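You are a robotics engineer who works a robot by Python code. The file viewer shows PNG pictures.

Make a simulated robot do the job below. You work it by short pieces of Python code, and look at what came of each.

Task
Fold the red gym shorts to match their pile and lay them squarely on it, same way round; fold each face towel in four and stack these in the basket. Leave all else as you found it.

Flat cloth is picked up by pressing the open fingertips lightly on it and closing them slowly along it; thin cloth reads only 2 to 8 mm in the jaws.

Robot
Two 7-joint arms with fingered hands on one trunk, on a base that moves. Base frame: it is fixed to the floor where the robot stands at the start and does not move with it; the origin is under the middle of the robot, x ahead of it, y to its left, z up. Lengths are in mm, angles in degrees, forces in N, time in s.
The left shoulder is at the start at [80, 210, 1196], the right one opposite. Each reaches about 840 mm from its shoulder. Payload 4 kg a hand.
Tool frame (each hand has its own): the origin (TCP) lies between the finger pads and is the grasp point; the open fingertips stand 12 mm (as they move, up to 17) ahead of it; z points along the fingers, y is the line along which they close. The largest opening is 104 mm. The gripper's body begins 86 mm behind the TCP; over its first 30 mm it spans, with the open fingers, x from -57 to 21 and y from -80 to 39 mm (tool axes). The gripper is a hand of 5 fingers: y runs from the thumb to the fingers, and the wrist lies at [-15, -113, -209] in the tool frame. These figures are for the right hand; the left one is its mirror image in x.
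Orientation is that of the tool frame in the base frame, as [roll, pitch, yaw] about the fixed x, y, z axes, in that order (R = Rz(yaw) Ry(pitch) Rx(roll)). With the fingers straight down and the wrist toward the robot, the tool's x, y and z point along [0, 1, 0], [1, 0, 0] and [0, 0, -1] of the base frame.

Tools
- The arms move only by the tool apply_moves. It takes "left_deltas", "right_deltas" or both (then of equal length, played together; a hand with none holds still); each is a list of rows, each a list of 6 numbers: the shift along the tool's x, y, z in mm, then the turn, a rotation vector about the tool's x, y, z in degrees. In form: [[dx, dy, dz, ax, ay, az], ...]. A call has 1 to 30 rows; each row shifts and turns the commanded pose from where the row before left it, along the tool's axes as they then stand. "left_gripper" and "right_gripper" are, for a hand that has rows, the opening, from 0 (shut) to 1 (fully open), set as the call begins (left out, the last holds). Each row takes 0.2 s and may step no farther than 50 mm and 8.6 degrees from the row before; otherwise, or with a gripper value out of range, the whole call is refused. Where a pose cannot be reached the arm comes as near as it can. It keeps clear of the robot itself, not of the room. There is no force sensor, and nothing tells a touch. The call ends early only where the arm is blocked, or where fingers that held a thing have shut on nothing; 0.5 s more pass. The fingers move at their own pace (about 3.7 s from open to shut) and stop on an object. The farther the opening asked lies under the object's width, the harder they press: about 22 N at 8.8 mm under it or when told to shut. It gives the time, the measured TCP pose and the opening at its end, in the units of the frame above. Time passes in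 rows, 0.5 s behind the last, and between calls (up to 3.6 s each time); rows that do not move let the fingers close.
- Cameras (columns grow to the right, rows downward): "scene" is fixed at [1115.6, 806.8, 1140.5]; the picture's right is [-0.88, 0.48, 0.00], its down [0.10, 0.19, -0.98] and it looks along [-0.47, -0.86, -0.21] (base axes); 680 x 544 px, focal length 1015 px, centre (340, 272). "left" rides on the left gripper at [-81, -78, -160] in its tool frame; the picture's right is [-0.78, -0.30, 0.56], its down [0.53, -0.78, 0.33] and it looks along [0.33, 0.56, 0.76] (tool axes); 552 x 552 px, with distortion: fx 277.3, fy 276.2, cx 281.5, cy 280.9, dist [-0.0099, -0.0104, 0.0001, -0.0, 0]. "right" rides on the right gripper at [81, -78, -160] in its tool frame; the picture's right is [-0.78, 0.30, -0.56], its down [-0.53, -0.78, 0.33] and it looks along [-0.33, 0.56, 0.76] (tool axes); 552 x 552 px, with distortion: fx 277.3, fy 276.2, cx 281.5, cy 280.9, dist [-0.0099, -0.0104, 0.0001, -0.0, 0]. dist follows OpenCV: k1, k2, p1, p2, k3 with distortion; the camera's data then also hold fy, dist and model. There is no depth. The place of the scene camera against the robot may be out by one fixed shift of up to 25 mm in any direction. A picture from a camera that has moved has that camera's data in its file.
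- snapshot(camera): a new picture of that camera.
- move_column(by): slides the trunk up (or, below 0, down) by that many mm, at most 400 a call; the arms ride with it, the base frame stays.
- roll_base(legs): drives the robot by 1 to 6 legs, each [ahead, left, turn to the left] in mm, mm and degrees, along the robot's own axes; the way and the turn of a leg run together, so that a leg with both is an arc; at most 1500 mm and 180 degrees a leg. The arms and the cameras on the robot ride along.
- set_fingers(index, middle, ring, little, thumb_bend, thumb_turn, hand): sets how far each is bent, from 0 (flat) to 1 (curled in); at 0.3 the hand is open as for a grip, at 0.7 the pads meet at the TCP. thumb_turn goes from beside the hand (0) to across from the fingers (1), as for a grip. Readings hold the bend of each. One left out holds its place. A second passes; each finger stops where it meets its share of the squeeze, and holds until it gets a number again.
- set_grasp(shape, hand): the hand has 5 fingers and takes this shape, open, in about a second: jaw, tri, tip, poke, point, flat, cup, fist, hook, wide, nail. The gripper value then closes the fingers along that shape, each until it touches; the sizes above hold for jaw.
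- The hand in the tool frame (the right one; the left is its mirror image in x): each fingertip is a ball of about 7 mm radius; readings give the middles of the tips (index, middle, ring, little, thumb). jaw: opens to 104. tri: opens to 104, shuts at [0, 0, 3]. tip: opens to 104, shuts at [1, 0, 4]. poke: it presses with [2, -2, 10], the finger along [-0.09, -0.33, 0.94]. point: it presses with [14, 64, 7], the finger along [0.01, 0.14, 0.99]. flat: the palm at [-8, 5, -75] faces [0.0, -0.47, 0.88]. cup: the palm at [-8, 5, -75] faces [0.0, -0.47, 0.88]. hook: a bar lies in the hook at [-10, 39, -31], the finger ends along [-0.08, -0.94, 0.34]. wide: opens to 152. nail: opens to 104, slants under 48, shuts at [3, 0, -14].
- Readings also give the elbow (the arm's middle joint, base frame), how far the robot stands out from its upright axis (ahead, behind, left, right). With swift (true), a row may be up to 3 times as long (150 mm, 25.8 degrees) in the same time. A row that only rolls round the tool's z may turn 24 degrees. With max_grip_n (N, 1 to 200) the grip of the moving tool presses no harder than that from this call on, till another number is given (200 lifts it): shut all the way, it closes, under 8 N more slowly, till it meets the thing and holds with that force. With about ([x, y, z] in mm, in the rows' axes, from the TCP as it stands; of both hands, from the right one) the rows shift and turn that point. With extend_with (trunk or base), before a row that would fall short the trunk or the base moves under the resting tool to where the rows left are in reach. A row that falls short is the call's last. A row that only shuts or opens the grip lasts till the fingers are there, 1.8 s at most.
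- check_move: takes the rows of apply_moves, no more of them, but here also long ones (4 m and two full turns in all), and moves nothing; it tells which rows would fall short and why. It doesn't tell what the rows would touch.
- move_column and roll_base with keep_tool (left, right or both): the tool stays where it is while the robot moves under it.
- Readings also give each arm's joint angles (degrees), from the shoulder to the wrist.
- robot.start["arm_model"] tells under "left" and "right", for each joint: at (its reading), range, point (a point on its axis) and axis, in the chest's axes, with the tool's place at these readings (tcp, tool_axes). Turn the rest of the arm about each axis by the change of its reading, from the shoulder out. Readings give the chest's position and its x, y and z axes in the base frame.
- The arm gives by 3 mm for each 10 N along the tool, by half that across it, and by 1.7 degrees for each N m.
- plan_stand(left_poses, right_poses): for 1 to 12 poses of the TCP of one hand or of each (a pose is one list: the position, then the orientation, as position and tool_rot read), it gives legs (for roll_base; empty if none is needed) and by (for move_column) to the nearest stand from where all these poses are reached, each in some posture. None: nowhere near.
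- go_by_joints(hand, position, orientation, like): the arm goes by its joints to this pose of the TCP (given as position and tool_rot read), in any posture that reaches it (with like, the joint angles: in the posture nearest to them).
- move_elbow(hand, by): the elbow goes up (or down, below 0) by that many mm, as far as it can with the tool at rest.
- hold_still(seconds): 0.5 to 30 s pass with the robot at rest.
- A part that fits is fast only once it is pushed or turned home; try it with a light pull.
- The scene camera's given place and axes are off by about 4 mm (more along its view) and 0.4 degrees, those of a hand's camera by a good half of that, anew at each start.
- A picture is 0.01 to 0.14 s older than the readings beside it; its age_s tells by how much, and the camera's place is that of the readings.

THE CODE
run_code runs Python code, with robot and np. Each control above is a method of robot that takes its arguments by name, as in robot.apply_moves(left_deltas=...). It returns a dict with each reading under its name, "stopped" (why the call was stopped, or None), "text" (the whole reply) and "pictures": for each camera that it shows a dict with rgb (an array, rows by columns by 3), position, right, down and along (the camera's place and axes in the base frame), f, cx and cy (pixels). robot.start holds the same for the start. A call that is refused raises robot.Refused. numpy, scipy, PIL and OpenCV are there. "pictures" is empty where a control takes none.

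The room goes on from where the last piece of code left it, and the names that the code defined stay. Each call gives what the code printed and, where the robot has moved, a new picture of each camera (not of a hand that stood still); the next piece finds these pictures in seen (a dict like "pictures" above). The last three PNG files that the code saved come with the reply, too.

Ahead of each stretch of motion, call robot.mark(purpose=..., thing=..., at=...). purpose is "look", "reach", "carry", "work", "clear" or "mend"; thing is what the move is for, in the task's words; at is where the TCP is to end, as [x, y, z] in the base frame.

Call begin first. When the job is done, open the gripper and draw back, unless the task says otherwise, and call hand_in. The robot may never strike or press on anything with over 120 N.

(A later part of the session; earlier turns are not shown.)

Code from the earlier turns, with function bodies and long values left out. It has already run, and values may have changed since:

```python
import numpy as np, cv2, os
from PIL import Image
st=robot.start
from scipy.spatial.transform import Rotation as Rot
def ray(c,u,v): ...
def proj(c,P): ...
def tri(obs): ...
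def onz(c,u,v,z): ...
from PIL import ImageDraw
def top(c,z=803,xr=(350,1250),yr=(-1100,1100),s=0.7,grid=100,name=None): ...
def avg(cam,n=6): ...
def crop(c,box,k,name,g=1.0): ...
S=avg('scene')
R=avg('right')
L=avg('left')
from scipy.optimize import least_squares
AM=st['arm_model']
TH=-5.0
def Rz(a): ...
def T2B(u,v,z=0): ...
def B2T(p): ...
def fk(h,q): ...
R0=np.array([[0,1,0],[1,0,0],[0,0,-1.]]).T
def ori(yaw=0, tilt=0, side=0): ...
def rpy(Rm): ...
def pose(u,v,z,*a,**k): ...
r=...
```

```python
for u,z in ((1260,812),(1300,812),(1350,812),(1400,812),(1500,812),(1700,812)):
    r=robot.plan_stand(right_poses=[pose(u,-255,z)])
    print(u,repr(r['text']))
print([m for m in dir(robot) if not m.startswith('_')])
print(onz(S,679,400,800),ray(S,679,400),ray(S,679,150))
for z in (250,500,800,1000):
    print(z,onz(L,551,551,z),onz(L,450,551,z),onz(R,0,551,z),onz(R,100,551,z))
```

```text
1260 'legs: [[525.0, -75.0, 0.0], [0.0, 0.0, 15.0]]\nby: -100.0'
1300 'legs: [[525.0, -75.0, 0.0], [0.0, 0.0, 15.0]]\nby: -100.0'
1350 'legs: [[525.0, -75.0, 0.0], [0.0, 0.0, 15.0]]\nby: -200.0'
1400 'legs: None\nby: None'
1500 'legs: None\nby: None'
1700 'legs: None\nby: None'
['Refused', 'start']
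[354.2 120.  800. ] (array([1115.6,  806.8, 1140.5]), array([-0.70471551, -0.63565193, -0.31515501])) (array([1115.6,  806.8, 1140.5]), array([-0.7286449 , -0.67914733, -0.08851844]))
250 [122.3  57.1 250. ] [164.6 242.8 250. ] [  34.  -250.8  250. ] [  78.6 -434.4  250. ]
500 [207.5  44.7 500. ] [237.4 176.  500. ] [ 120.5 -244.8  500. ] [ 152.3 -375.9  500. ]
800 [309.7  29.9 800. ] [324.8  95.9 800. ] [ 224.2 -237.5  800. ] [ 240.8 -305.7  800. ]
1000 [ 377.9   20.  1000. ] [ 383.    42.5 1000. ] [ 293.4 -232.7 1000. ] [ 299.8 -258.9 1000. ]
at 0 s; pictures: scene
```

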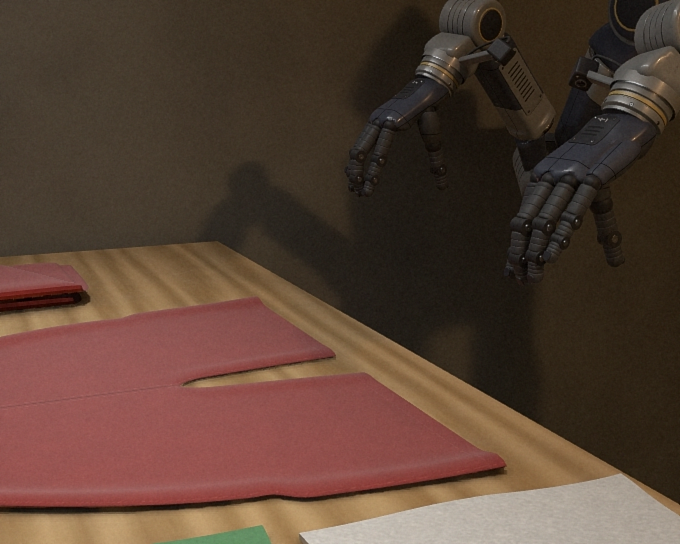

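```python
def chest(stand):
    u,v,hd,z=stand
    return T2B(u,v,z),Rz(TH+hd)
def ik(h,stand,p,Rm,q0=None,wl=0.02):
    c,Rc=chest(stand);pl=Rc.T@(np.array(p)-c);Rl=Rc.T@Rm
    rg=np.array(AM[h]['range']);
    if q0 is None:q0=np.array([0,60,0,70,0,-70,0.]) if h=='left' else np.array([0,60,0,70,0,-70,0.])
    q0=np.clip(q0,rg[:,0]+1,rg[:,1]-1)
    def f(q):
        t,r,_=fk(h,q)
        return np.r_[t-pl,Rot.from_matrix(r@Rl.T).as_rotvec()*300,wl*(q-q0)]
    s=least_squares(f,q0,bounds=(rg[:,0],rg[:,1]),max_nfev=60)
    t,r,pts=fk(h,s.x)
    return s.x,np.linalg.norm(s.fun[:6]),pts
def wrist(h,p,Rm): return np.array(p)+Rm@np.array([15 if h=='left' else -15,-113,-209.])
def rel(stand,p):
    c,Rc=chest(stand);return (Rc.T@(np.array(p)-c)).round()
def show(stand,h,u,v,z,*a):
    p=T2B(u,v,z);Rm=ori(*a);q,e,pts=ik(h,stand,p,Rm)
    w=rel(stand,wrist(h,p,Rm));sh=np.array(AM[h]['point'][1])
    print(h[0],(u,v,z),a,'err %.1f'%e,'q',q.round().astype(int),'w',w,'d %.0f'%np.linalg.norm(w-sh),'el',pts[3].round())
for hd,ub,v0,v1 in ((-45,450,420,-60),(-60,440,520,0),(-30,460,330,-150)):
    print('hd',hd)
    s=(ub,v0,hd,1230)
    show(s,'left',1070,100,812,-90);show(s,'right',645,230,812,-90)
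    show(s,'left',1070,50,930,-90,-10);show(s,'right',645,130,1030,-90,-10)
    s=(ub,v1,hd,1230)
    show(s,'left',1070,-245,825,-90,-30);show(s,'right',645,-370,825,-90,-30)
```

```text
hd -45
l (1070, 100, 812) (-90,) err 0.0 q [  8  52   8  32  27 -66 -66] w [ 595.  303. -209.] d 566 el [ 301.  239. -199.]
r (645, 230, 812) (-90,) err 0.1 q [ -82    7   13   97  -39 -115  100] w [ 182.   73. -209.] d 366 el [  76. -193. -300.]
l (1070, 50, 930) (-90, -10) err 0.0 q [  2  73   6  19  15 -75 -51] w [658. 240. -75.] d 586 el [ 359.  219. -106.]
r (645, 130, 1030) (-90, -10) err 0.0 q [ -84   50   50  118  -78 -115   28] w [279. -25.  25.] d 274 el [  87.   12. -203.]
l (1070, -245, 825) (-90, -30) err 0.0 q [ 13  50  -5  43  10 -90 -55] w [ 585.  314. -168.] d 544 el [ 290.  263. -206.]
r (645, -370, 825) (-90, -30) err 0.0 q [ -17    9   -7  104   -6 -110   66] w [ 351.  -97. -168.] d 340 el [ 103. -204. -299.]
hd -60
l (1070, 100, 812) (-90,) err 0.0 q [ 19  59  12  19  23 -59 -66] w [ 588.  405. -209.] d 585 el [ 315.  287. -169.]
r (645, 230, 812) (-90,) err 0.0 q [ -39   13  -25   91  -32 -103   85] w [ 248.   76. -209.] d 393 el [ 124. -183. -296.]
l (1070, 50, 930) (-90, -10) err 8.7 q [ 14  82  10   2  11 -64 -50] w [665. 361. -75.] d 611 el [364. 280. -62.]
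r (645, 130, 1030) (-90, -10) err 0.0 q [ -60   50   32   98  -55 -115   29] w [368.   7.  25.] d 363 el [ 178.  -15. -206.]
l (1070, -245, 825) (-90, -30) err 0.0 q [ 26  49  -2  45   7 -90 -55] w [ 540.  433. -168.] d 540 el [ 271.  307. -210.]
r (645, -370, 825) (-90, -30) err 0.0 q [ -27   25   -3   83   -5 -104   58] w [ 421.  -24. -168.] d 425 el [ 178. -160. -279.]
hd -30
l (1070, 100, 812) (-90,) err 0.0 q [ -2  51   6  34  30 -69 -69] w [ 600.  211. -209.] d 563 el [ 299.  202. -203.]
r (645, 230, 812) (-90,) err 50.1 q [-107   10   39   90  -38 -115  117] w [ 141.   96. -209.] d 375 el [  55. -176. -298.]
l (1070, 50, 930) (-90, -10) err 0.0 q [ -8  70   3  26  19 -79 -54] w [644. 135. -75.] d 576 el [ 349.  170. -123.]
r (645, 130, 1030) (-90, -10) err 0.0 q [-106   54   59  128  -97 -115   41] w [210. -23.  25.] d 230 el [  -2.   14. -184.]
l (1070, -245, 825) (-90, -30) err 0.0 q [  5  50  -8  44  12 -90 -59] w [ 592.  224. -168.] d 541 el [ 294.  232. -208.]
r (645, -370, 825) (-90, -30) err 0.0 q [  -7   -9  -19  120  -11 -110   82] w [ 261. -111. -168.] d 268 el [  11. -224. -292.]
at 0 s; pictures: none, as the robot has not moved
```

```python
from scipy.spatial.transform import Slerp
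last=dict(st);CMD={}
def meas(h,r=None):
    r=r or last
    return np.array(r[h+'_position'],float),Rot.from_euler('xyz',r[h+'_tool_rot'],degrees=True).as_matrix()
def sync(hs=('left','right')):
    for h in hs: CMD[h]=meas(h)
sync()
def stand_now():
    x,y,hd=last['robot x, y, heading'];t=B2T([x,y,0]);return (t[0],t[1],round(hd-TH,1),last['chest position'][2])
def angs(Rm):
    M=Rz(-TH)@Rm@R0.T
    a=Rot.from_matrix(M).as_euler('ZYX',degrees=True);return np.array([a[0],-a[1],a[2]]).round(1)
def rep(r=None,tips=False):
    r=r or last
    print('t',r['time'],'stopped',r['stopped'],'stand',stand_now())
    for h in ('left','right'):
        p,Rm=meas(h,r)
        print(' ',h[0],B2T(p),angs(Rm),'dev',(B2T(p)-B2T(CMD[h][0])).round(1),'w',r[h+'_grip_width'],'q',np.round(r[h+'_joint angles']).astype(int),'el',B2T(r[h+'_elbow']).round())
        if tips: print('    tips',r[h+'_fingertips'],r[h+'_bend'])
def upd(r):
    global last
    last={**last,**r};return r
def leg_to(u,v,hd,frm=None):
    s=frm or stand_now();d=Rz(-s[2])@np.array([u-s[0],v-s[1],0]);th=np.radians(hd-s[2])
    if abs(th)<1e-4: a=d[:2]
    else:
        V=np.array([[np.sin(th),-(1-np.cos(th))],[1-np.cos(th),np.sin(th)]])/th;a=np.linalg.solve(V,d[:2])
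    return [float(a[0]),float(a[1]),float(np.degrees(th))]
def roll(*targets,**k):
    legs=[];frm=None
    for t in targets: legs.append(leg_to(*t,frm=frm));frm=t
    r=upd(robot.roll_base(legs=legs,**k));sync();rep();return r
def mark(p,t,u,v,z): robot.mark(purpose=p,thing=t,at=[float(round(x)) for x in T2B(u,v,z)])
mark('reach','red gym shorts',1070,100,812)
r=roll((340,330,-15))
print(r['text'])
```

```text
t 3.3 stopped None stand (np.float64(333.6), np.float64(329.6), -14.6, 1196.0)
  l [836.7 296.1 943.3] [-14.6  -0.2   0.1] dev [0. 0. 0.] w 103.8 q [ -13   28   -7  109   -9 -102   15] el [577. 456. 922.]
  r [659.7 -75.5 965.3] [-14.6  -0.1   0.2] dev [0. 0. 0.] w 103.8 q [ 78  40 -60 124  41 -98  11] el [336. -79. 959.]
time: 3.3
left_position: [859.3, 222.1, 943.3]
left_tool_rot: [-179.8, -0.1, 70.4]
left_grip_width: 103.8
left_shape: jaw
left_bend: [0.3, 0.3, 0.3, 0.3, 0.3, 0.97]
left_fingertips: [[-6.4, 58.3, 2.8], [10.5, 58.7, 4.5], [27.5, 61.1, 0.4], [43.6, 57.1, -19.4], [0.0, -58.5, 2.5]]
left_joint angles: [-13.0, 27.9, -6.7, 109.1, -8.9, -101.6, 15.4]
left_elbow: [615.0, 404.0, 922.0]
right_position: [650.6, -132.7, 965.3]
right_tool_rot: [-179.9, -0.2, 70.4]
right_grip_width: 103.8
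right_shape: jaw
right_bend: [0.3, 0.3, 0.3, 0.3, 0.3, 0.97]
right_fingertips: [[6.3, 58.4, 2.7], [-11.0, 59.0, 4.5], [-27.8, 59.2, 0.1], [-42.9, 57.3, -19.1], [0.0, -58.3, 2.2]]
right_joint angles: [77.9, 39.8, -60.4, 123.8, 41.2, -97.5, 11.3]
right_elbow: [328.0, -108.0, 959.0]
trunk travel left (down, up): [-571.0, 269.0]
robot x, y, heading: [361.1, 299.3, -19.6]
stands out: [570.0, 270.0, 290.0, 460.0]
chest position: [366.3, 295.9, 1196.0]
chest axes: [[0.942, -0.3356, -0.0024], [0.3356, 0.942, 0.0005], [0.0021, -0.0013, 1.0]]
at 3 s; pictures: scene, right, left
```

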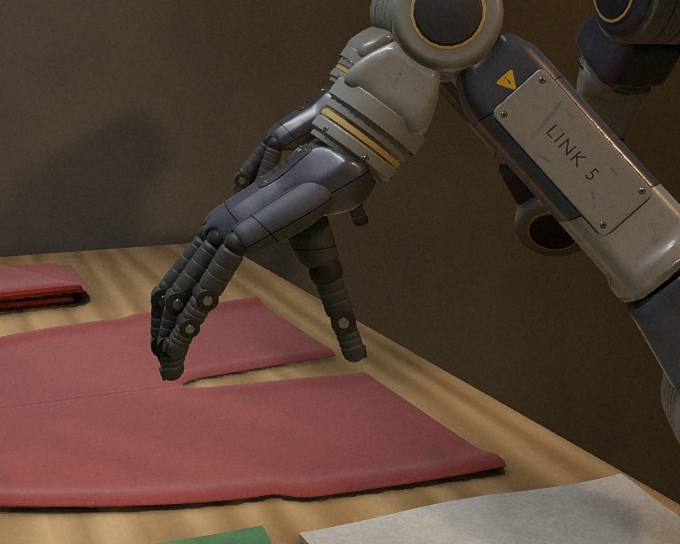

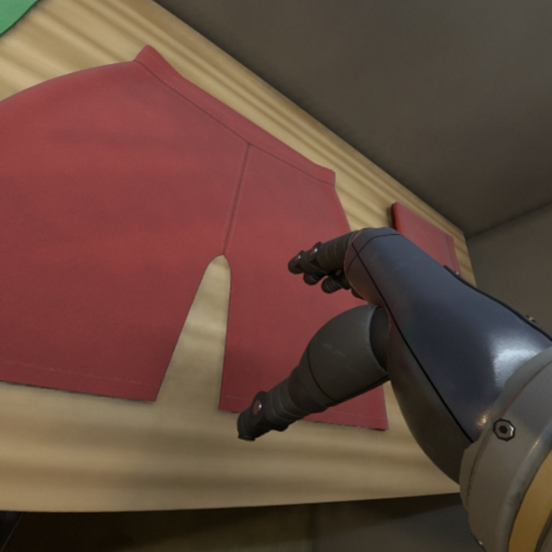

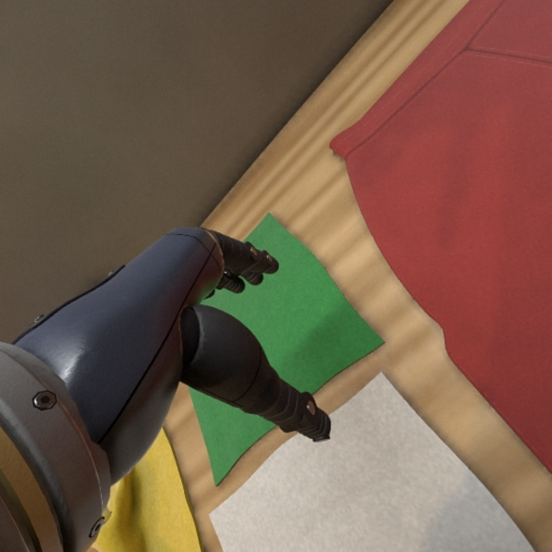

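```python
L0,R0c,S0=L,R,S
L1=avg('left',4);R1=avg('right',4)
def top(c,z=803,ur=(480,1280),vr=(-900,1000),s=0.75,grid=100,name=None,g=1.0,pts=None):
    us=np.arange(ur[1],ur[0],-1/s);vs=np.arange(vr[1],vr[0],-1/s)
    U,V=np.meshgrid(us,vs,indexing='ij')
    Pw=np.stack([U,V,np.full_like(U,z)],-1)@Rz(TH).T
    uv=proj(c,Pw).astype(np.float32)
    im=cv2.remap(np.ascontiguousarray(c['rgb']),uv[...,0],uv[...,1],cv2.INTER_CUBIC)
    if g!=1: im=((im/255.)**g*255).astype(np.uint8)
    I=Image.fromarray(im)
    d=ImageDraw.Draw(I,'RGBA')
    if grid:
        for x in range(int(np.ceil(ur[0]/grid)*grid),ur[1]+1,grid):
            r=(ur[1]-x)*s;d.line([(0,r),(I.size[0],r)],fill=(255,255,255,60));d.text((2,r),str(x),fill=(255,255,0,255))
        for y in range(int(np.ceil(vr[0]/grid)*grid),vr[1]+1,grid):
            q=(vr[1]-y)*s;d.line([(q,0),(q,I.size[1])],fill=(255,255,255,60));d.text((q+2,2),str(y),fill=(255,255,0,255))
    for p in (pts or []):
        r=(ur[1]-p[0])*s;q=(vr[1]-p[1])*s;d.ellipse([q-3,r-3,q+3,r+3],outline=(0,255,255,255))
    if name:I.save(name)
    return I
def triT(obs):
    p,e=tri(obs);return B2T(p),e
def onT(c,u,v,z=800): return B2T(onz(c,u,v,z))
top(L1,801,(500,1250),(-250,750),1.3,50,'a.png');top(R1,801,(500,1250),(-900,300),1.15,50,'b.png')
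print('green nr',triT([(L0,229,205.5),(L1,384.5,342)]))
print('white fr',triT([(L0,222,219),(L1,382,372)]))
print('green fr',triT([(L0,218,128),(L1,270,212)]))
print('waist c',triT([(L0,350,31),(R0c,270.5,72.5),(L1,467,49),(R1,249,144)]))
print('crotch',triT([(L0,406.5,84),(R0c,219,109),(R1,223,254)]))
print('Lhem in',triT([(L0,456.5,185.5),(R0c,120,141.5),(R1,156,401)]))
print('Rhem in',triT([(L0,528,145.5),(R0c,167.5,180),(R1,219,408)]))
print('waist L',triT([(L0,259.5,83),(L1,329,147),(R1,147,44)]))
```

```text
green nr (array([826.3, 264.2, 804.9]), [0.6, 0.6])
white fr (array([806.5, 286.3, 804.8]), [0.2, 0.2])
green fr (array([1100.4,  254.9,  803. ]), [1.8, 1.8])
waist c (array([1028.9,  -75.7,  803.4]), [3.2, 2.2, 2.0, 2.7])
crotch (array([803.6, -74.5, 802.8]), [2.4, 2.5, 1.4])
Lhem in (array([611.4, -38.3, 803.6]), [3.1, 1.7, 2.5])
Rhem in (array([ 611.8, -108.4,  802.3]), [2.6, 2.1, 0.8])
waist L (array([1095.7,  118.2,  812.1]), [1.5, 4.7, 3.2])
at 3 s; pictures: a.png, b.png
```

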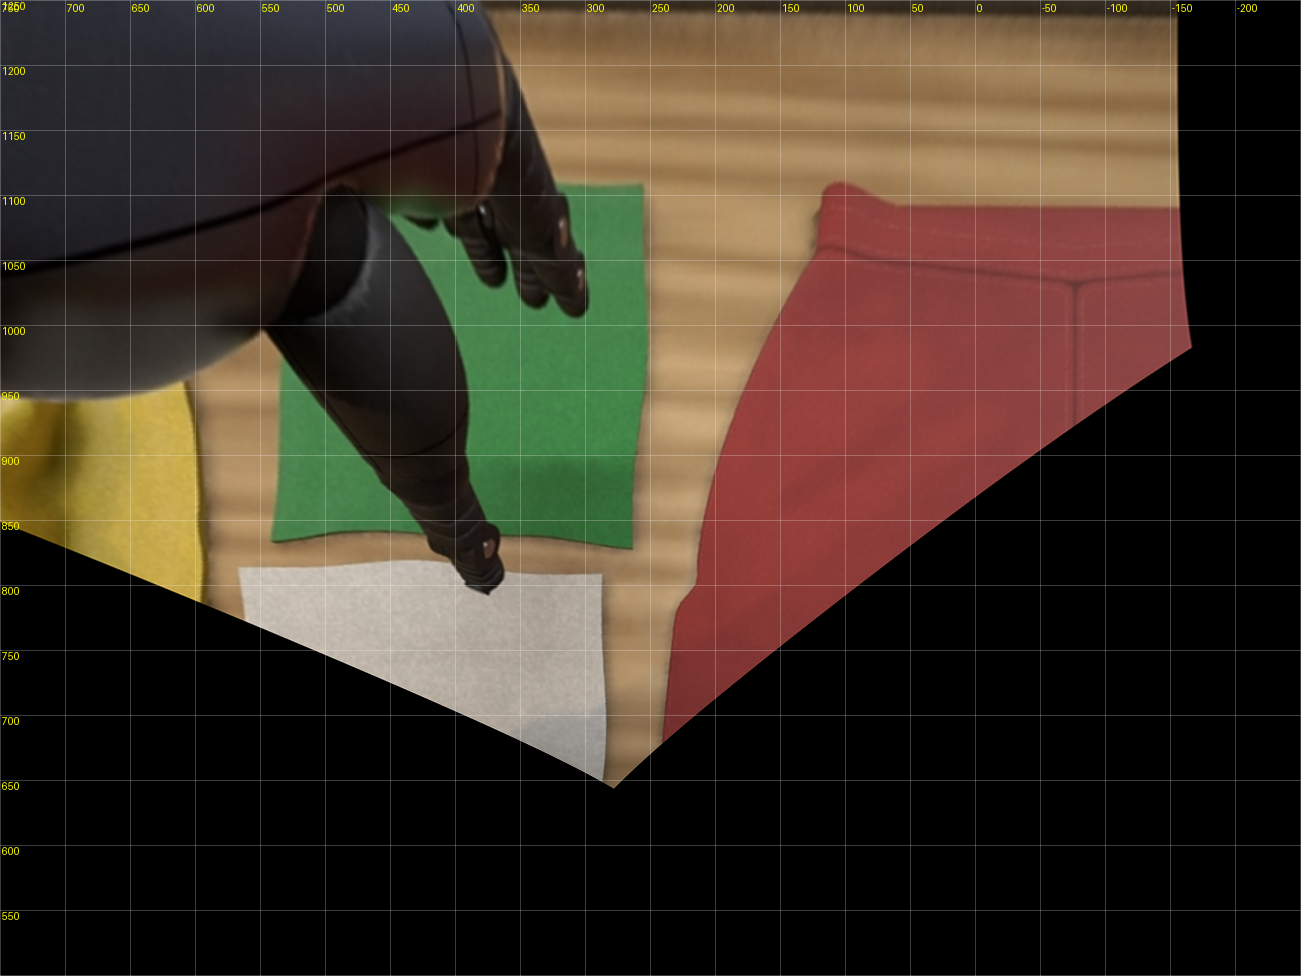

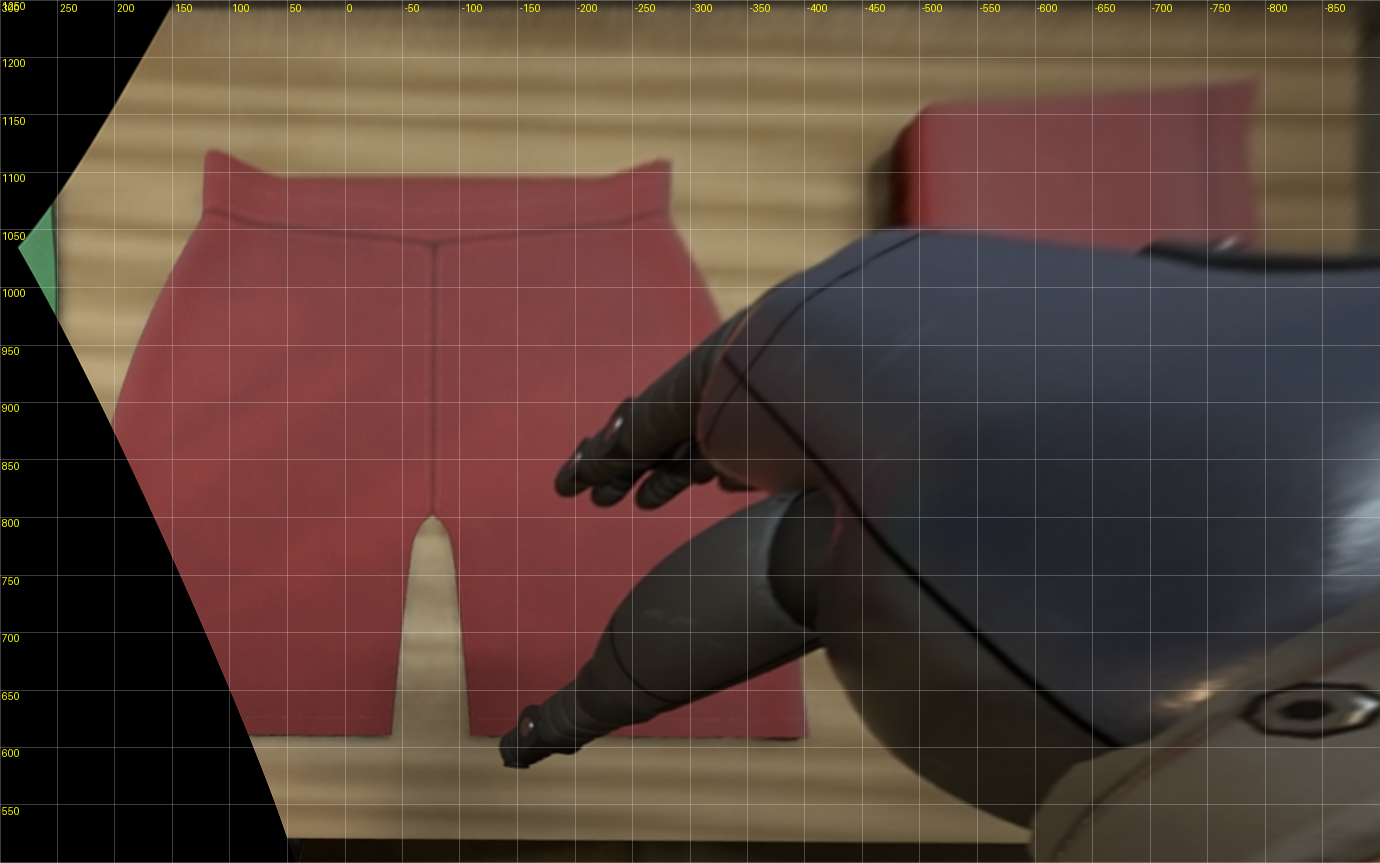

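```python
for hd,ub,v0,v1,zz in ((-55,455,540,20,1196),(-50,460,500,0,1196),(-55,470,560,20,1196)):
    print('hd',hd,ub)
    s=(ub,v0,hd,zz)
    show(s,'left',1055,98,815,-85);show(s,'right',650,222,815,-90)
    show(s,'left',1055,70,900,-85,-5);show(s,'right',650,180,960,-90,-5)
    s=(ub,v1,hd,zz)
    show(s,'left',1055,-250,825,-85,-35);show(s,'right',650,-375,825,-90,-35)
```

```text
hd -55 455
l (1055, 98, 815) (-85,) err 0.0 q [  8  59   7  28  21 -60 -50] w [ 616.  307. -172.] d 573 el [ 322.  244. -173.]
r (650, 222, 815) (-90,) err 0.0 q [ -32   11  -22  101  -34 -107   77] w [ 271.   30. -172.] d 352 el [ 116. -195. -297.]
l (1055, 70, 900) (-85, -5) err 0.0 q [  6  73   7  18  14 -67 -42] w [655. 282. -78.] d 587 el [ 358.  238. -104.]
r (650, 180, 960) (-90, -5) err 0.0 q [ -64   36   30  109  -54 -115   37] w [321.  -5. -18.] d 318 el [ 141.  -59. -252.]
l (1055, -250, 825) (-85, -35) err 0.0 q [ 15  56  -4  40   5 -94 -42] w [ 596.  336. -135.] d 550 el [ 306.  273. -185.]
r (650, -375, 825) (-90, -35) err 0.0 q [ -20   28    4   86   -4 -113   50] w [ 449.  -95. -135.] d 411 el [ 193. -166. -274.]
hd -50 460
l (1055, 98, 815) (-85,) err 0.0 q [  5  54   5  35  23 -64 -50] w [ 606.  274. -172.] d 559 el [ 309.  230. -191.]
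r (650, 222, 815) (-90,) err 0.0 q [ -33    7  -25  105  -37 -112   84] w [ 239.   28. -172.] d 335 el [  99. -206. -299.]
l (1055, 70, 900) (-85, -5) err 0.0 q [  2  68   4  29  17 -72 -42] w [643. 246. -78.] d 572 el [ 348.  221. -131.]
r (650, 180, 960) (-90, -5) err 0.0 q [ -78   36   42  115  -64 -115   37] w [285. -11. -18.] d 287 el [  99.  -46. -251.]
l (1055, -250, 825) (-85, -35) err 0.0 q [ 10  56  -5  40   5 -94 -42] w [ 605.  292. -135.] d 550 el [ 311.  256. -185.]
r (650, -375, 825) (-90, -35) err 0.0 q [ -19   22    7   94   -5 -115   51] w [ 421. -125. -135.] d 379 el [ 165. -176. -285.]
hd -55 470
l (1055, 98, 815) (-85,) err 0.0 q [  6  60   7  25  20 -58 -48] w [ 624.  284. -172.] d 577 el [ 327.  234. -167.]
r (650, 222, 815) (-90,) err 0.0 q [ -28    9  -21  103  -35 -104   73] w [ 279.    6. -172.] d 341 el [ 105. -203. -299.]
l (1055, 70, 900) (-85, -5) err 0.0 q [  4  76   7  13  13 -63 -40] w [663. 258. -78.] d 592 el [364. 227. -92.]
r (650, 180, 960) (-90, -5) err 0.0 q [ -59   35   29  110  -51 -115   34] w [329. -29. -18.] d 310 el [ 150.  -71. -256.]
l (1055, -250, 825) (-85, -35) err 0.0 q [ 14  53  -4  45   5 -96 -41] w [ 588.  324. -135.] d 540 el [ 299.  268. -196.]
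r (650, -375, 825) (-90, -35) err 0.0 q [ -19   26    4   89   -4 -113   49] w [ 441. -107. -135.] d 401 el [ 184. -172. -278.]
at 3 s; pictures: none, as the robot has not moved
```

```python
from scipy.interpolate import CubicSpline, PchipInterpolator
def W(u,v,z,*a): return (T2B(u,v,z),ori(*a))
def sample(h,wps,n,ease=True,tk=None):
    P=np.array([CMD[h][0]]+[w[0] for w in wps]);Rs=Rot.from_matrix([CMD[h][1]]+[w[1] for w in wps])
    if tk is None:
        d=np.maximum(np.linalg.norm(np.diff(P,axis=0),axis=1),[np.degrees((Rs[i].inv()*Rs[i+1]).magnitude())*5.5 for i in range(len(P)-1)])+1e-3
        tk=np.r_[0,np.cumsum(d)]/d.sum()
    s=np.linspace(0,1,n+1)
    if ease: s=0.45*s+0.55*(0.5-0.5*np.cos(np.pi*s))
    s=np.clip(s,0,1);tk=np.array(tk,float);tk[-1]=1
    pp=PchipInterpolator(tk,P)(s) if len(P)>2 else P[0]+np.outer(s,P[1]-P[0])
    rr=Slerp(tk,Rs)(s).as_matrix()
    return pp,rr
def torows(pp,rr):
    return [[float(x) for x in np.r_[rr[i].T@(pp[i+1]-pp[i]),np.degrees(Rot.from_matrix(rr[i].T@rr[i+1]).as_rotvec())]] for i in range(len(pp)-1)]
def build(left=None,right=None,step=40,ang=7.5,n=None,ease=True,tk=None,pad=0):
    W_={h:w for h,w in (('left',left),('right',right)) if w is not None}
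    k=n or 1
    while True:
        out={h:sample(h,w or [CMD[h]],k,ease,tk) for h,w in W_.items()}
        rows={h:torows(*o) for h,o in out.items()}
        a=np.array(sum(rows.values(),[]))
        if np.linalg.norm(a[:,:3],axis=1).max()<=step and np.linalg.norm(a[:,3:],axis=1).max()<=ang: break
        k+=1
    for h in rows: rows[h]+= [[0.]*6]*pad
    return rows,{h:(o[0][-1],o[1][-1]) for h,o in out.items()}
def chk(**k):
    rows,_=build(**k);r=robot.check_move(**{h+'_deltas':x for h,x in rows.items()});print(len(list(rows.values())[0]),'rows:',r['text']);return r
def go(lg=None,rg=None,tips=False,extra=None,quiet=False,**k):
    rows,end=build(**k);n=len(list(rows.values())[0])
    for i in range(0,n,30):
        a={h+'_deltas':x[i:i+30] for h,x in rows.items()}
        if lg is not None and i==0:a['left_gripper']=lg
        if rg is not None and i==0:a['right_gripper']=rg
        r=upd(robot.apply_moves(**a,**(extra or {})))
        if r['stopped']: break
    CMD.update(end)
    if not quiet or r['stopped']: rep(tips=tips)
    if r['stopped'] or 'short' in r['text']: print(r['text']);sync(list(end))
    return r
r=roll((462,540,-55))
chk(left=[W(1055,98,865,-85)],right=[W(560,130,960,-75),W(650,222,865,-90)])
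```

```text
t 5.7 stopped None stand (np.float64(471.1), np.float64(536.3), -54.9, 1196.0)
  l [822.5 186.6 943.6] [-55.   -0.2   0.2] dev [0. 0. 0.] w 103.8 q [ -13   28   -7  109   -9 -102   15] el [730. 478. 922.]
  r [446.7  18.6 964.8] [-55.1  -0.1   0.3] dev [0. 0. 0.] w 103.8 q [ 78  40 -60 124  41 -98  11] el [199. 227. 959.]
10 rows: every row is in reach
left fingertips at the last pose, as now bent (base frame): [[1054.0, -51.0, 863.0], [1071.0, -52.0, 862.0], [1088.0, -53.0, 866.0], [1103.0, -50.0, 885.0], [1060.0, 66.0, 863.0]]
right fingertips at the last pose, as now bent (base frame): [[669.0, 108.0, 863.0], [652.0, 109.0, 862.0], [635.0, 110.0, 866.0], [620.0, 113.0, 885.0], [673.0, 225.0, 864.0]]
at 6 s; pictures: scene, right, left
```

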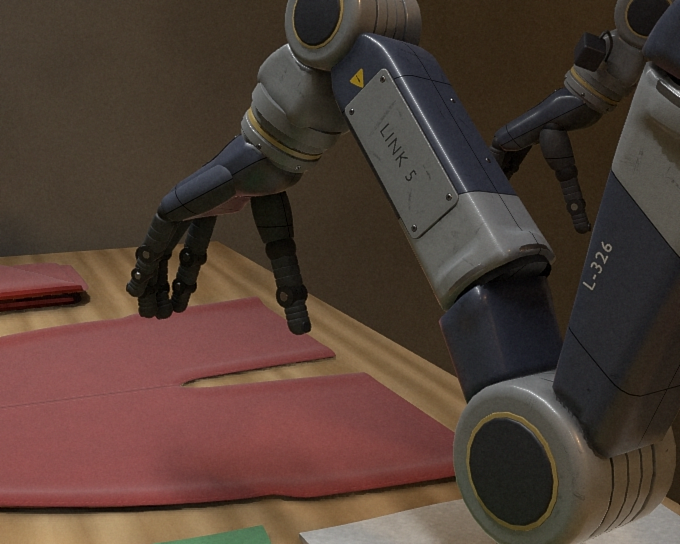

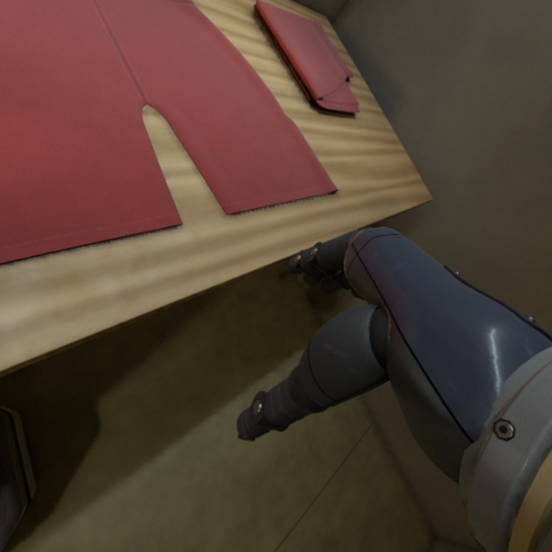

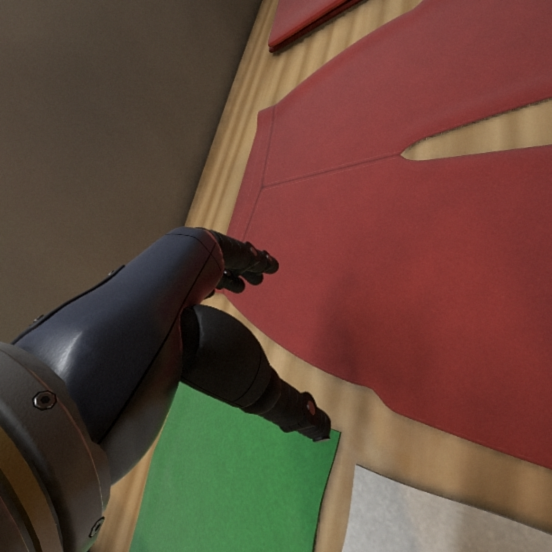

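```python
L2=avg('left',6);R2=avg('right',8)
crop(R2,(240,0,380,130),8,'a.png',0.7)
top(R2,835,(700,1250),(-900,-350),1.8,50,'b.png',g=0.7)
top(L2,803,(550,1250),(-600,500),1.2,50,'c.png')
```

```text
at 6 s; pictures: a.png, b.png, c.png
```

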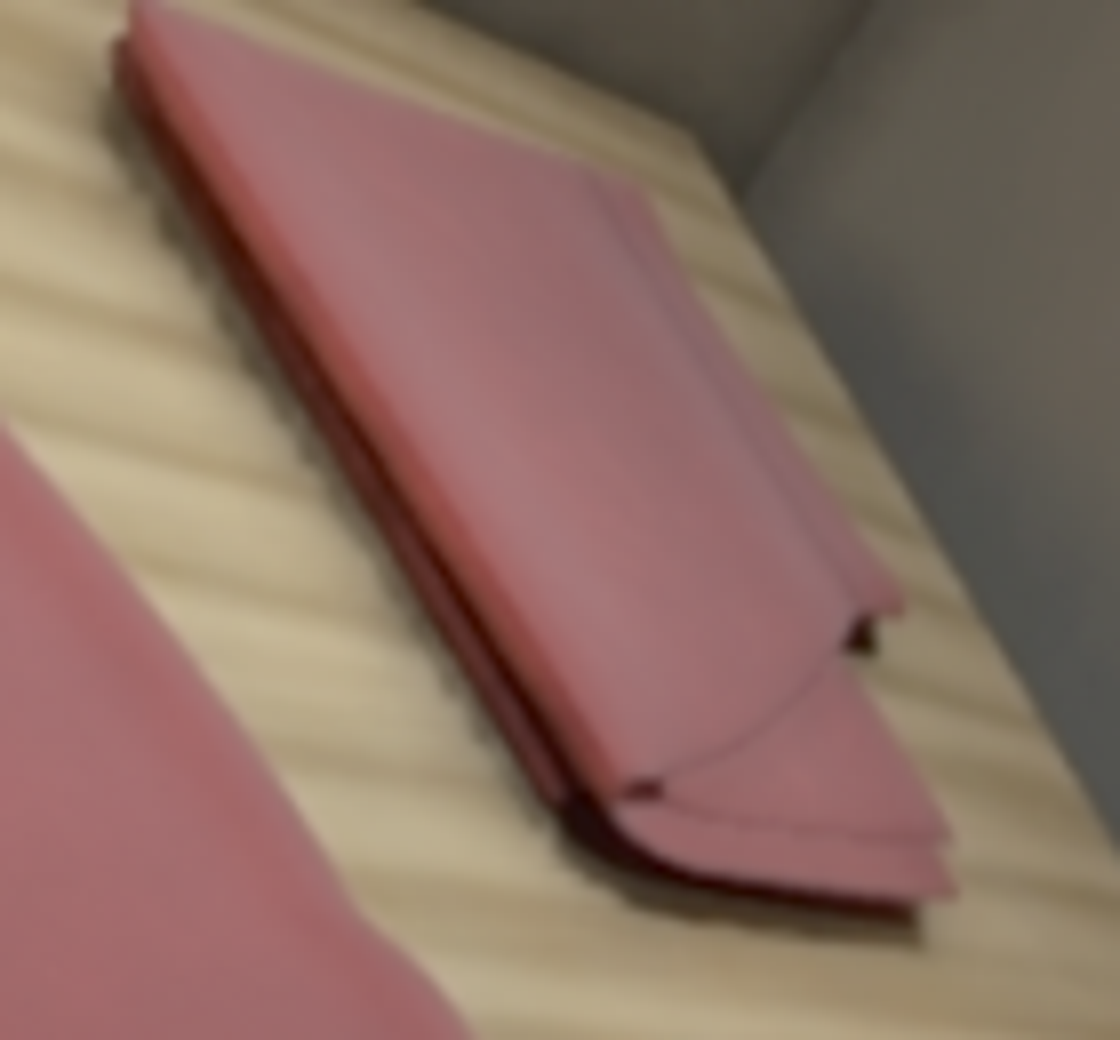

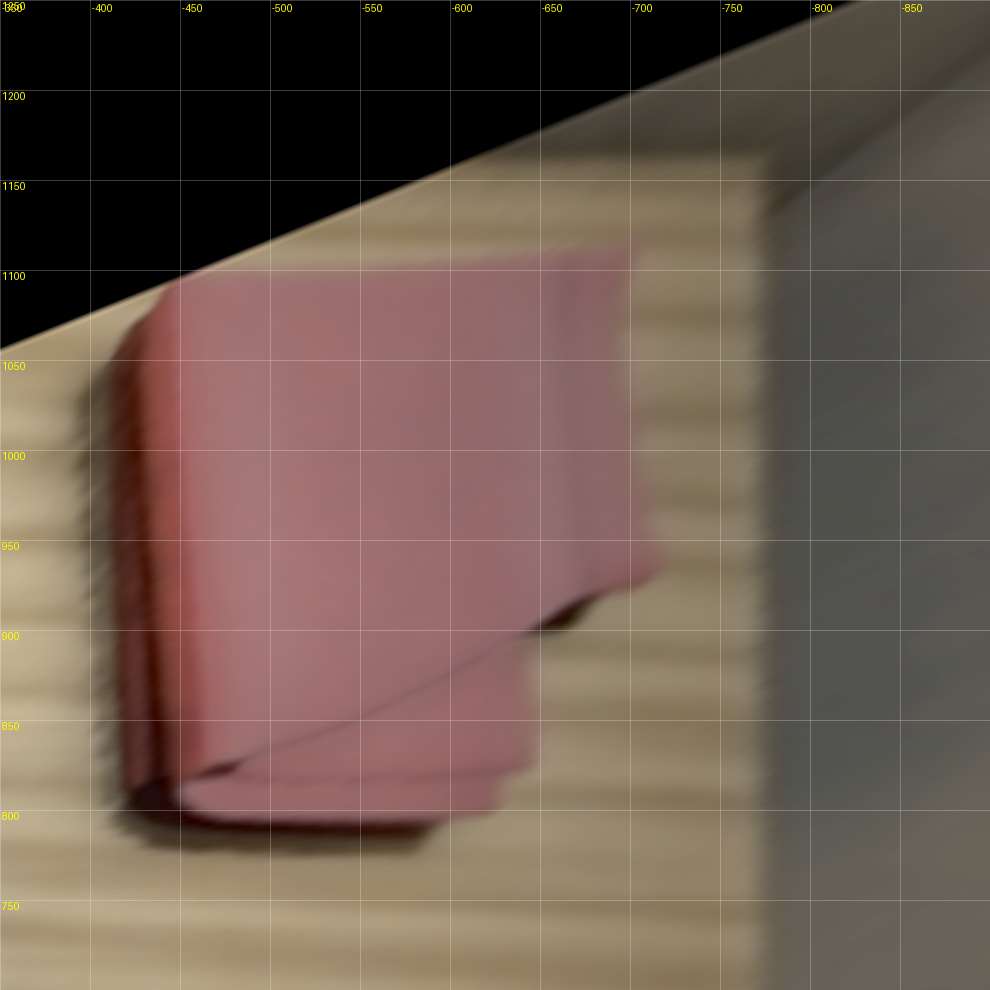

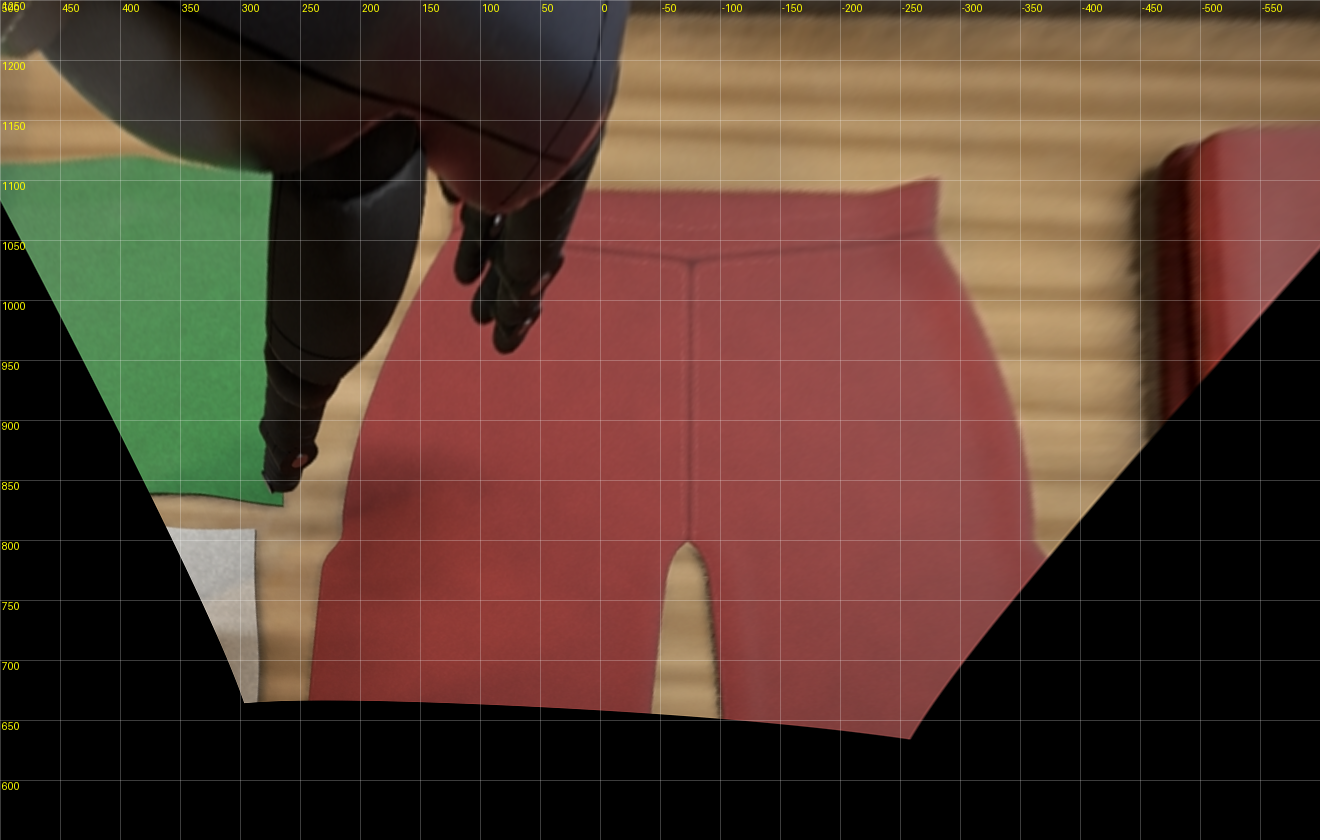

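```python
r=go(left=[W(1030,115,900,-80),W(1055,98,835,-85)],right=[W(560,130,950,-75),W(645,215,880,-88),W(650,222,835,-90)],lg=0.52,rg=0.52,tips=True,step=35)
```

```text
t 9.9 stopped None stand (np.float64(471.3), np.float64(536.5), -54.9, 1195.5)
  l [1055.6   99.3  835.3] [-84.8   0.1  -0.2] dev [0.6 1.3 0.3] w 54.2 q [  9  55   3  39  24 -66 -45] el [ 844.  423. 1006.]
    tips [[-6.1, 34.3, 2.8], [11.1, 33.8, 4.2], [27.2, 35.4, 0.4], [42.9, 36.2, -12.6], [0.2, -34.7, 3.2]] [0.49, 0.49, 0.49, 0.5, 0.49, 1.0]
  r [650.7 224.  835.6] [-89.8  -0.2  -0.2] dev [0.7 2.  0.6] w 53.9 q [   3   74 -112  105   46 -105  143] el [ 475.   95. 1118.]
    tips [[6.2, 34.2, 3.7], [-10.7, 33.5, 4.2], [-26.7, 34.9, -0.1], [-44.2, 37.2, -12.7], [0.3, -34.7, 1.9]] [0.49, 0.49, 0.49, 0.49, 0.49, 1.0]
at 10 s; pictures: scene, right, left
```

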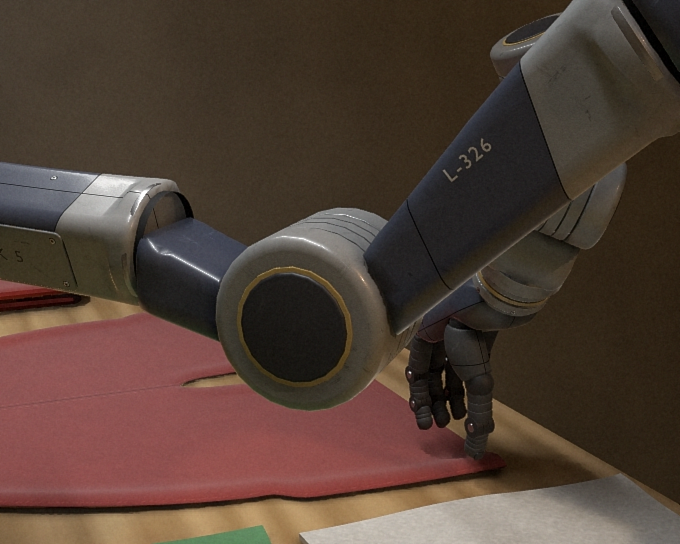

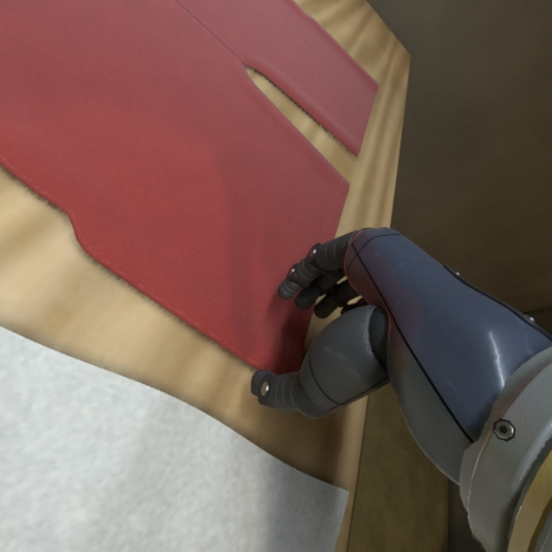

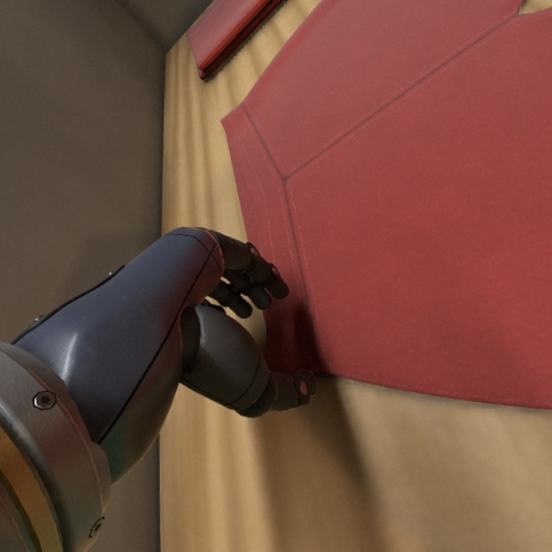

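```python
def tipsT(h):
    p,Rm=meas(h);return [B2T(p+Rm@np.array(t)) for t in last[h+'_fingertips']]
L3=avg('left',3);R3=avg('right',3)
print(tipsT('left'),tipsT('right'))
a=top(L3,806,(950,1150),(0,200),3.5,25,pts=tipsT('left'),g=0.7);b=top(R3,806,(550,750),(130,330),3.5,25,pts=tipsT('right'),g=0.7)
def side(ims,name):
    Wd=sum(i.size[0] for i in ims);H=max(i.size[1] for i in ims);I=Image.new('RGB',(Wd,H));x=0
    for i in ims:I.paste(i,(x,0));x+=i.size[0]
    I.save(name)
side([a,b],'a.png')
print('waist c',triT([(L0,350,31),(L1,467,49),(L2,263,186.5),(L3,286,179.5)]))
print('white nr',onT(R3,349,490,803),'green nr',triT([(L1,384.5,342),(L2,340.5,431)]),'white fr',triT([(L1,382,372),(L2,356,464)]))
```

```text
[array([1052.6,   64.6,  832.6]), array([1069.7,   66.6,  831.1]), array([1085.9,   66.5,  834.9]), array([1101.6,   67.1,  847.8]), array([1052.6,  133.8,  832. ])] [array([657. , 189.8, 831.8]), array([640.1, 190.4, 831.3]), array([624.1, 189. , 835.7]), array([606.6, 186.6, 848.3]), array([650.8, 258.7, 833.8])]
waist c (array([1026.7,  -74.3,  803.1]), [1.5, 0.4, 1.5, 0.1])
white nr [526.6 293.5 803. ] green nr (array([826.3, 263.1, 807.4]), [0.5, 0.5]) white fr (array([804.8, 284.4, 814. ]), [0.3, 0.3])
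at 10 s; pictures: a.png
```

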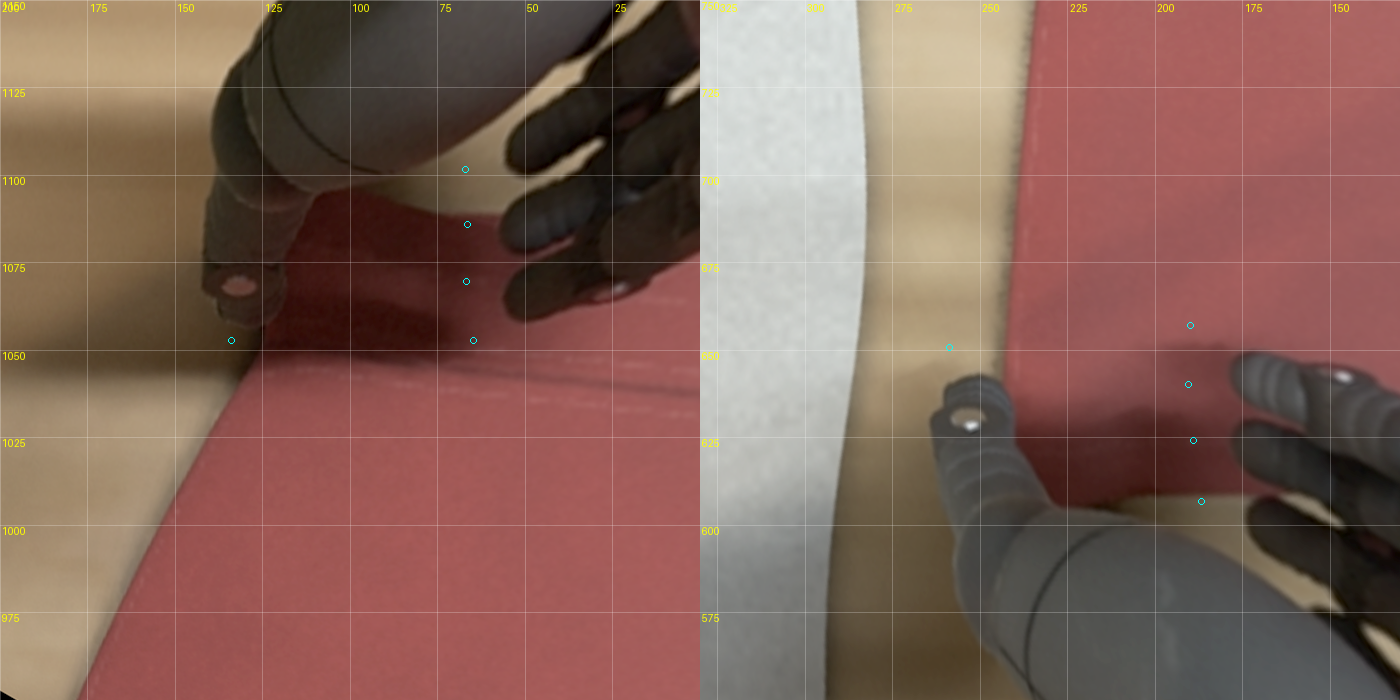

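```python
r=go(left=[W(1057,100,812,-85)],right=[W(650,221,812,-90)],step=8,tips=True)
```

```text
t 11.2 stopped None stand (np.float64(471.2), np.float64(536.5), -54.9, 1195.6)
  l [1057.5  101.3  814. ] [-84.8   0.4  -0.2] dev [0.5 1.3 2. ] w 54.6 q [ 10  54   3  36  24 -63 -48] el [ 843.  425. 1003.]
    tips [[-6.1, 34.3, 2.8], [11.9, 34.8, 4.0], [27.2, 35.4, 0.4], [42.9, 36.2, -12.6], [0.2, -34.7, 3.2]] [0.49, 0.49, 0.49, 0.5, 0.49, 1.0]
  r [650.7 223.6 813.3] [-89.8  -0.1  -0.1] dev [0.7 2.6 1.3] w 53.9 q [   3   71 -114  103   43 -102  144] el [ 473.   98. 1106.]
    tips [[6.2, 34.2, 3.7], [-10.7, 33.5, 4.2], [-26.7, 34.9, -0.1], [-44.2, 37.2, -12.7], [0.3, -34.7, 1.9]] [0.49, 0.49, 0.49, 0.49, 0.49, 1.0]
at 11 s; pictures: scene, right, left
```

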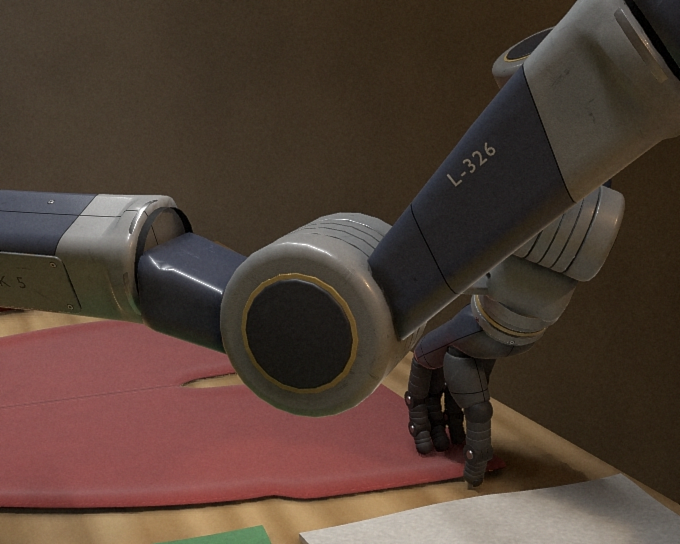

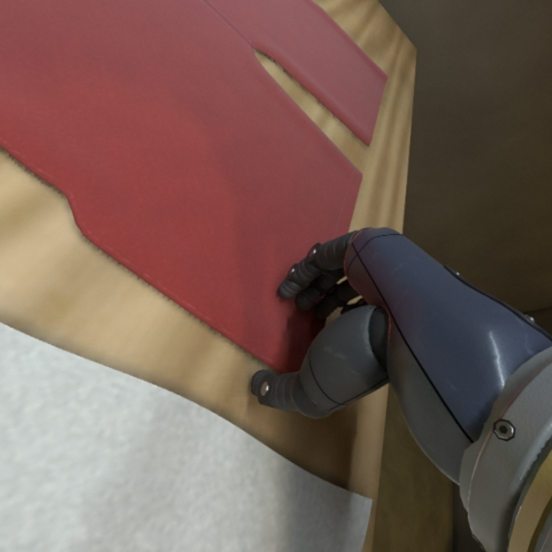

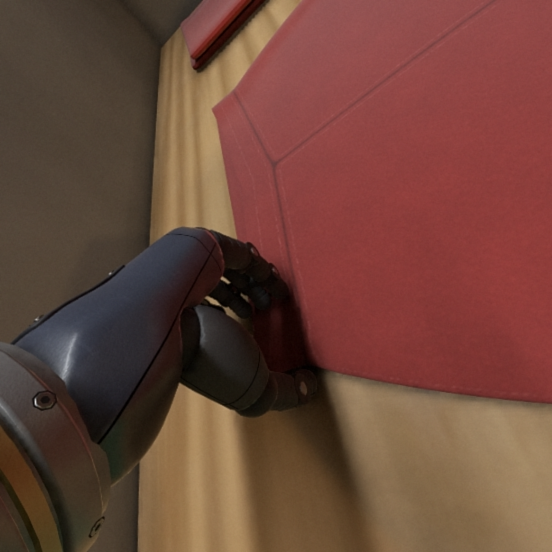

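```python
r=go(left=[W(1057,100,810.5,-85)],right=[W(650,221,810,-90)],n=2,pad=8,lg=0,rg=0,tips=True)
L4=avg('left',3);R4=avg('right',3);S4=avg('scene',3)
side([crop(L4,(200,220,400,440),3,'t.png',0.6),crop(R4,(190,220,390,440),3,'t.png',0.6)],'a.png');os.remove('t.png')
crop(S4,(370,370,570,520),5,'b.png',0.6)
```

```text
t 15.7 stopped None stand (np.float64(471.3), np.float64(536.5), -54.9, 1195.5)
  l [1056.8  100.5  815.2] [-84.9   0.4  -0.2] dev [-0.2  0.5  4.7] w 0.0 q [ 10  54   3  36  24 -63 -48] el [ 844.  424. 1004.]
    tips [[-2.5, 6.9, 5.8], [11.7, 5.5, 3.5], [27.3, 0.7, 1.5], [42.9, 1.2, -12.7], [1.1, -9.4, 3.3]] [0.67, 0.7, 0.72, 0.72, 0.7, 1.0]
  r [651.  222.2 814. ] [-89.9   0.1   0. ] dev [1.  1.2 4. ] w 0.0 q [   3   71 -114  103   43 -102  143] el [ 473.   98. 1106.]
    tips [[7.0, 4.5, 5.3], [-10.0, 4.7, 5.1], [-27.2, 0.1, 1.2], [-43.7, 2.3, -11.8], [0.7, -9.9, 3.4]] [0.67, 0.7, 0.72, 0.72, 0.7, 1.0]
at 16 s; pictures: scene, right, left, a.png, b.png
```

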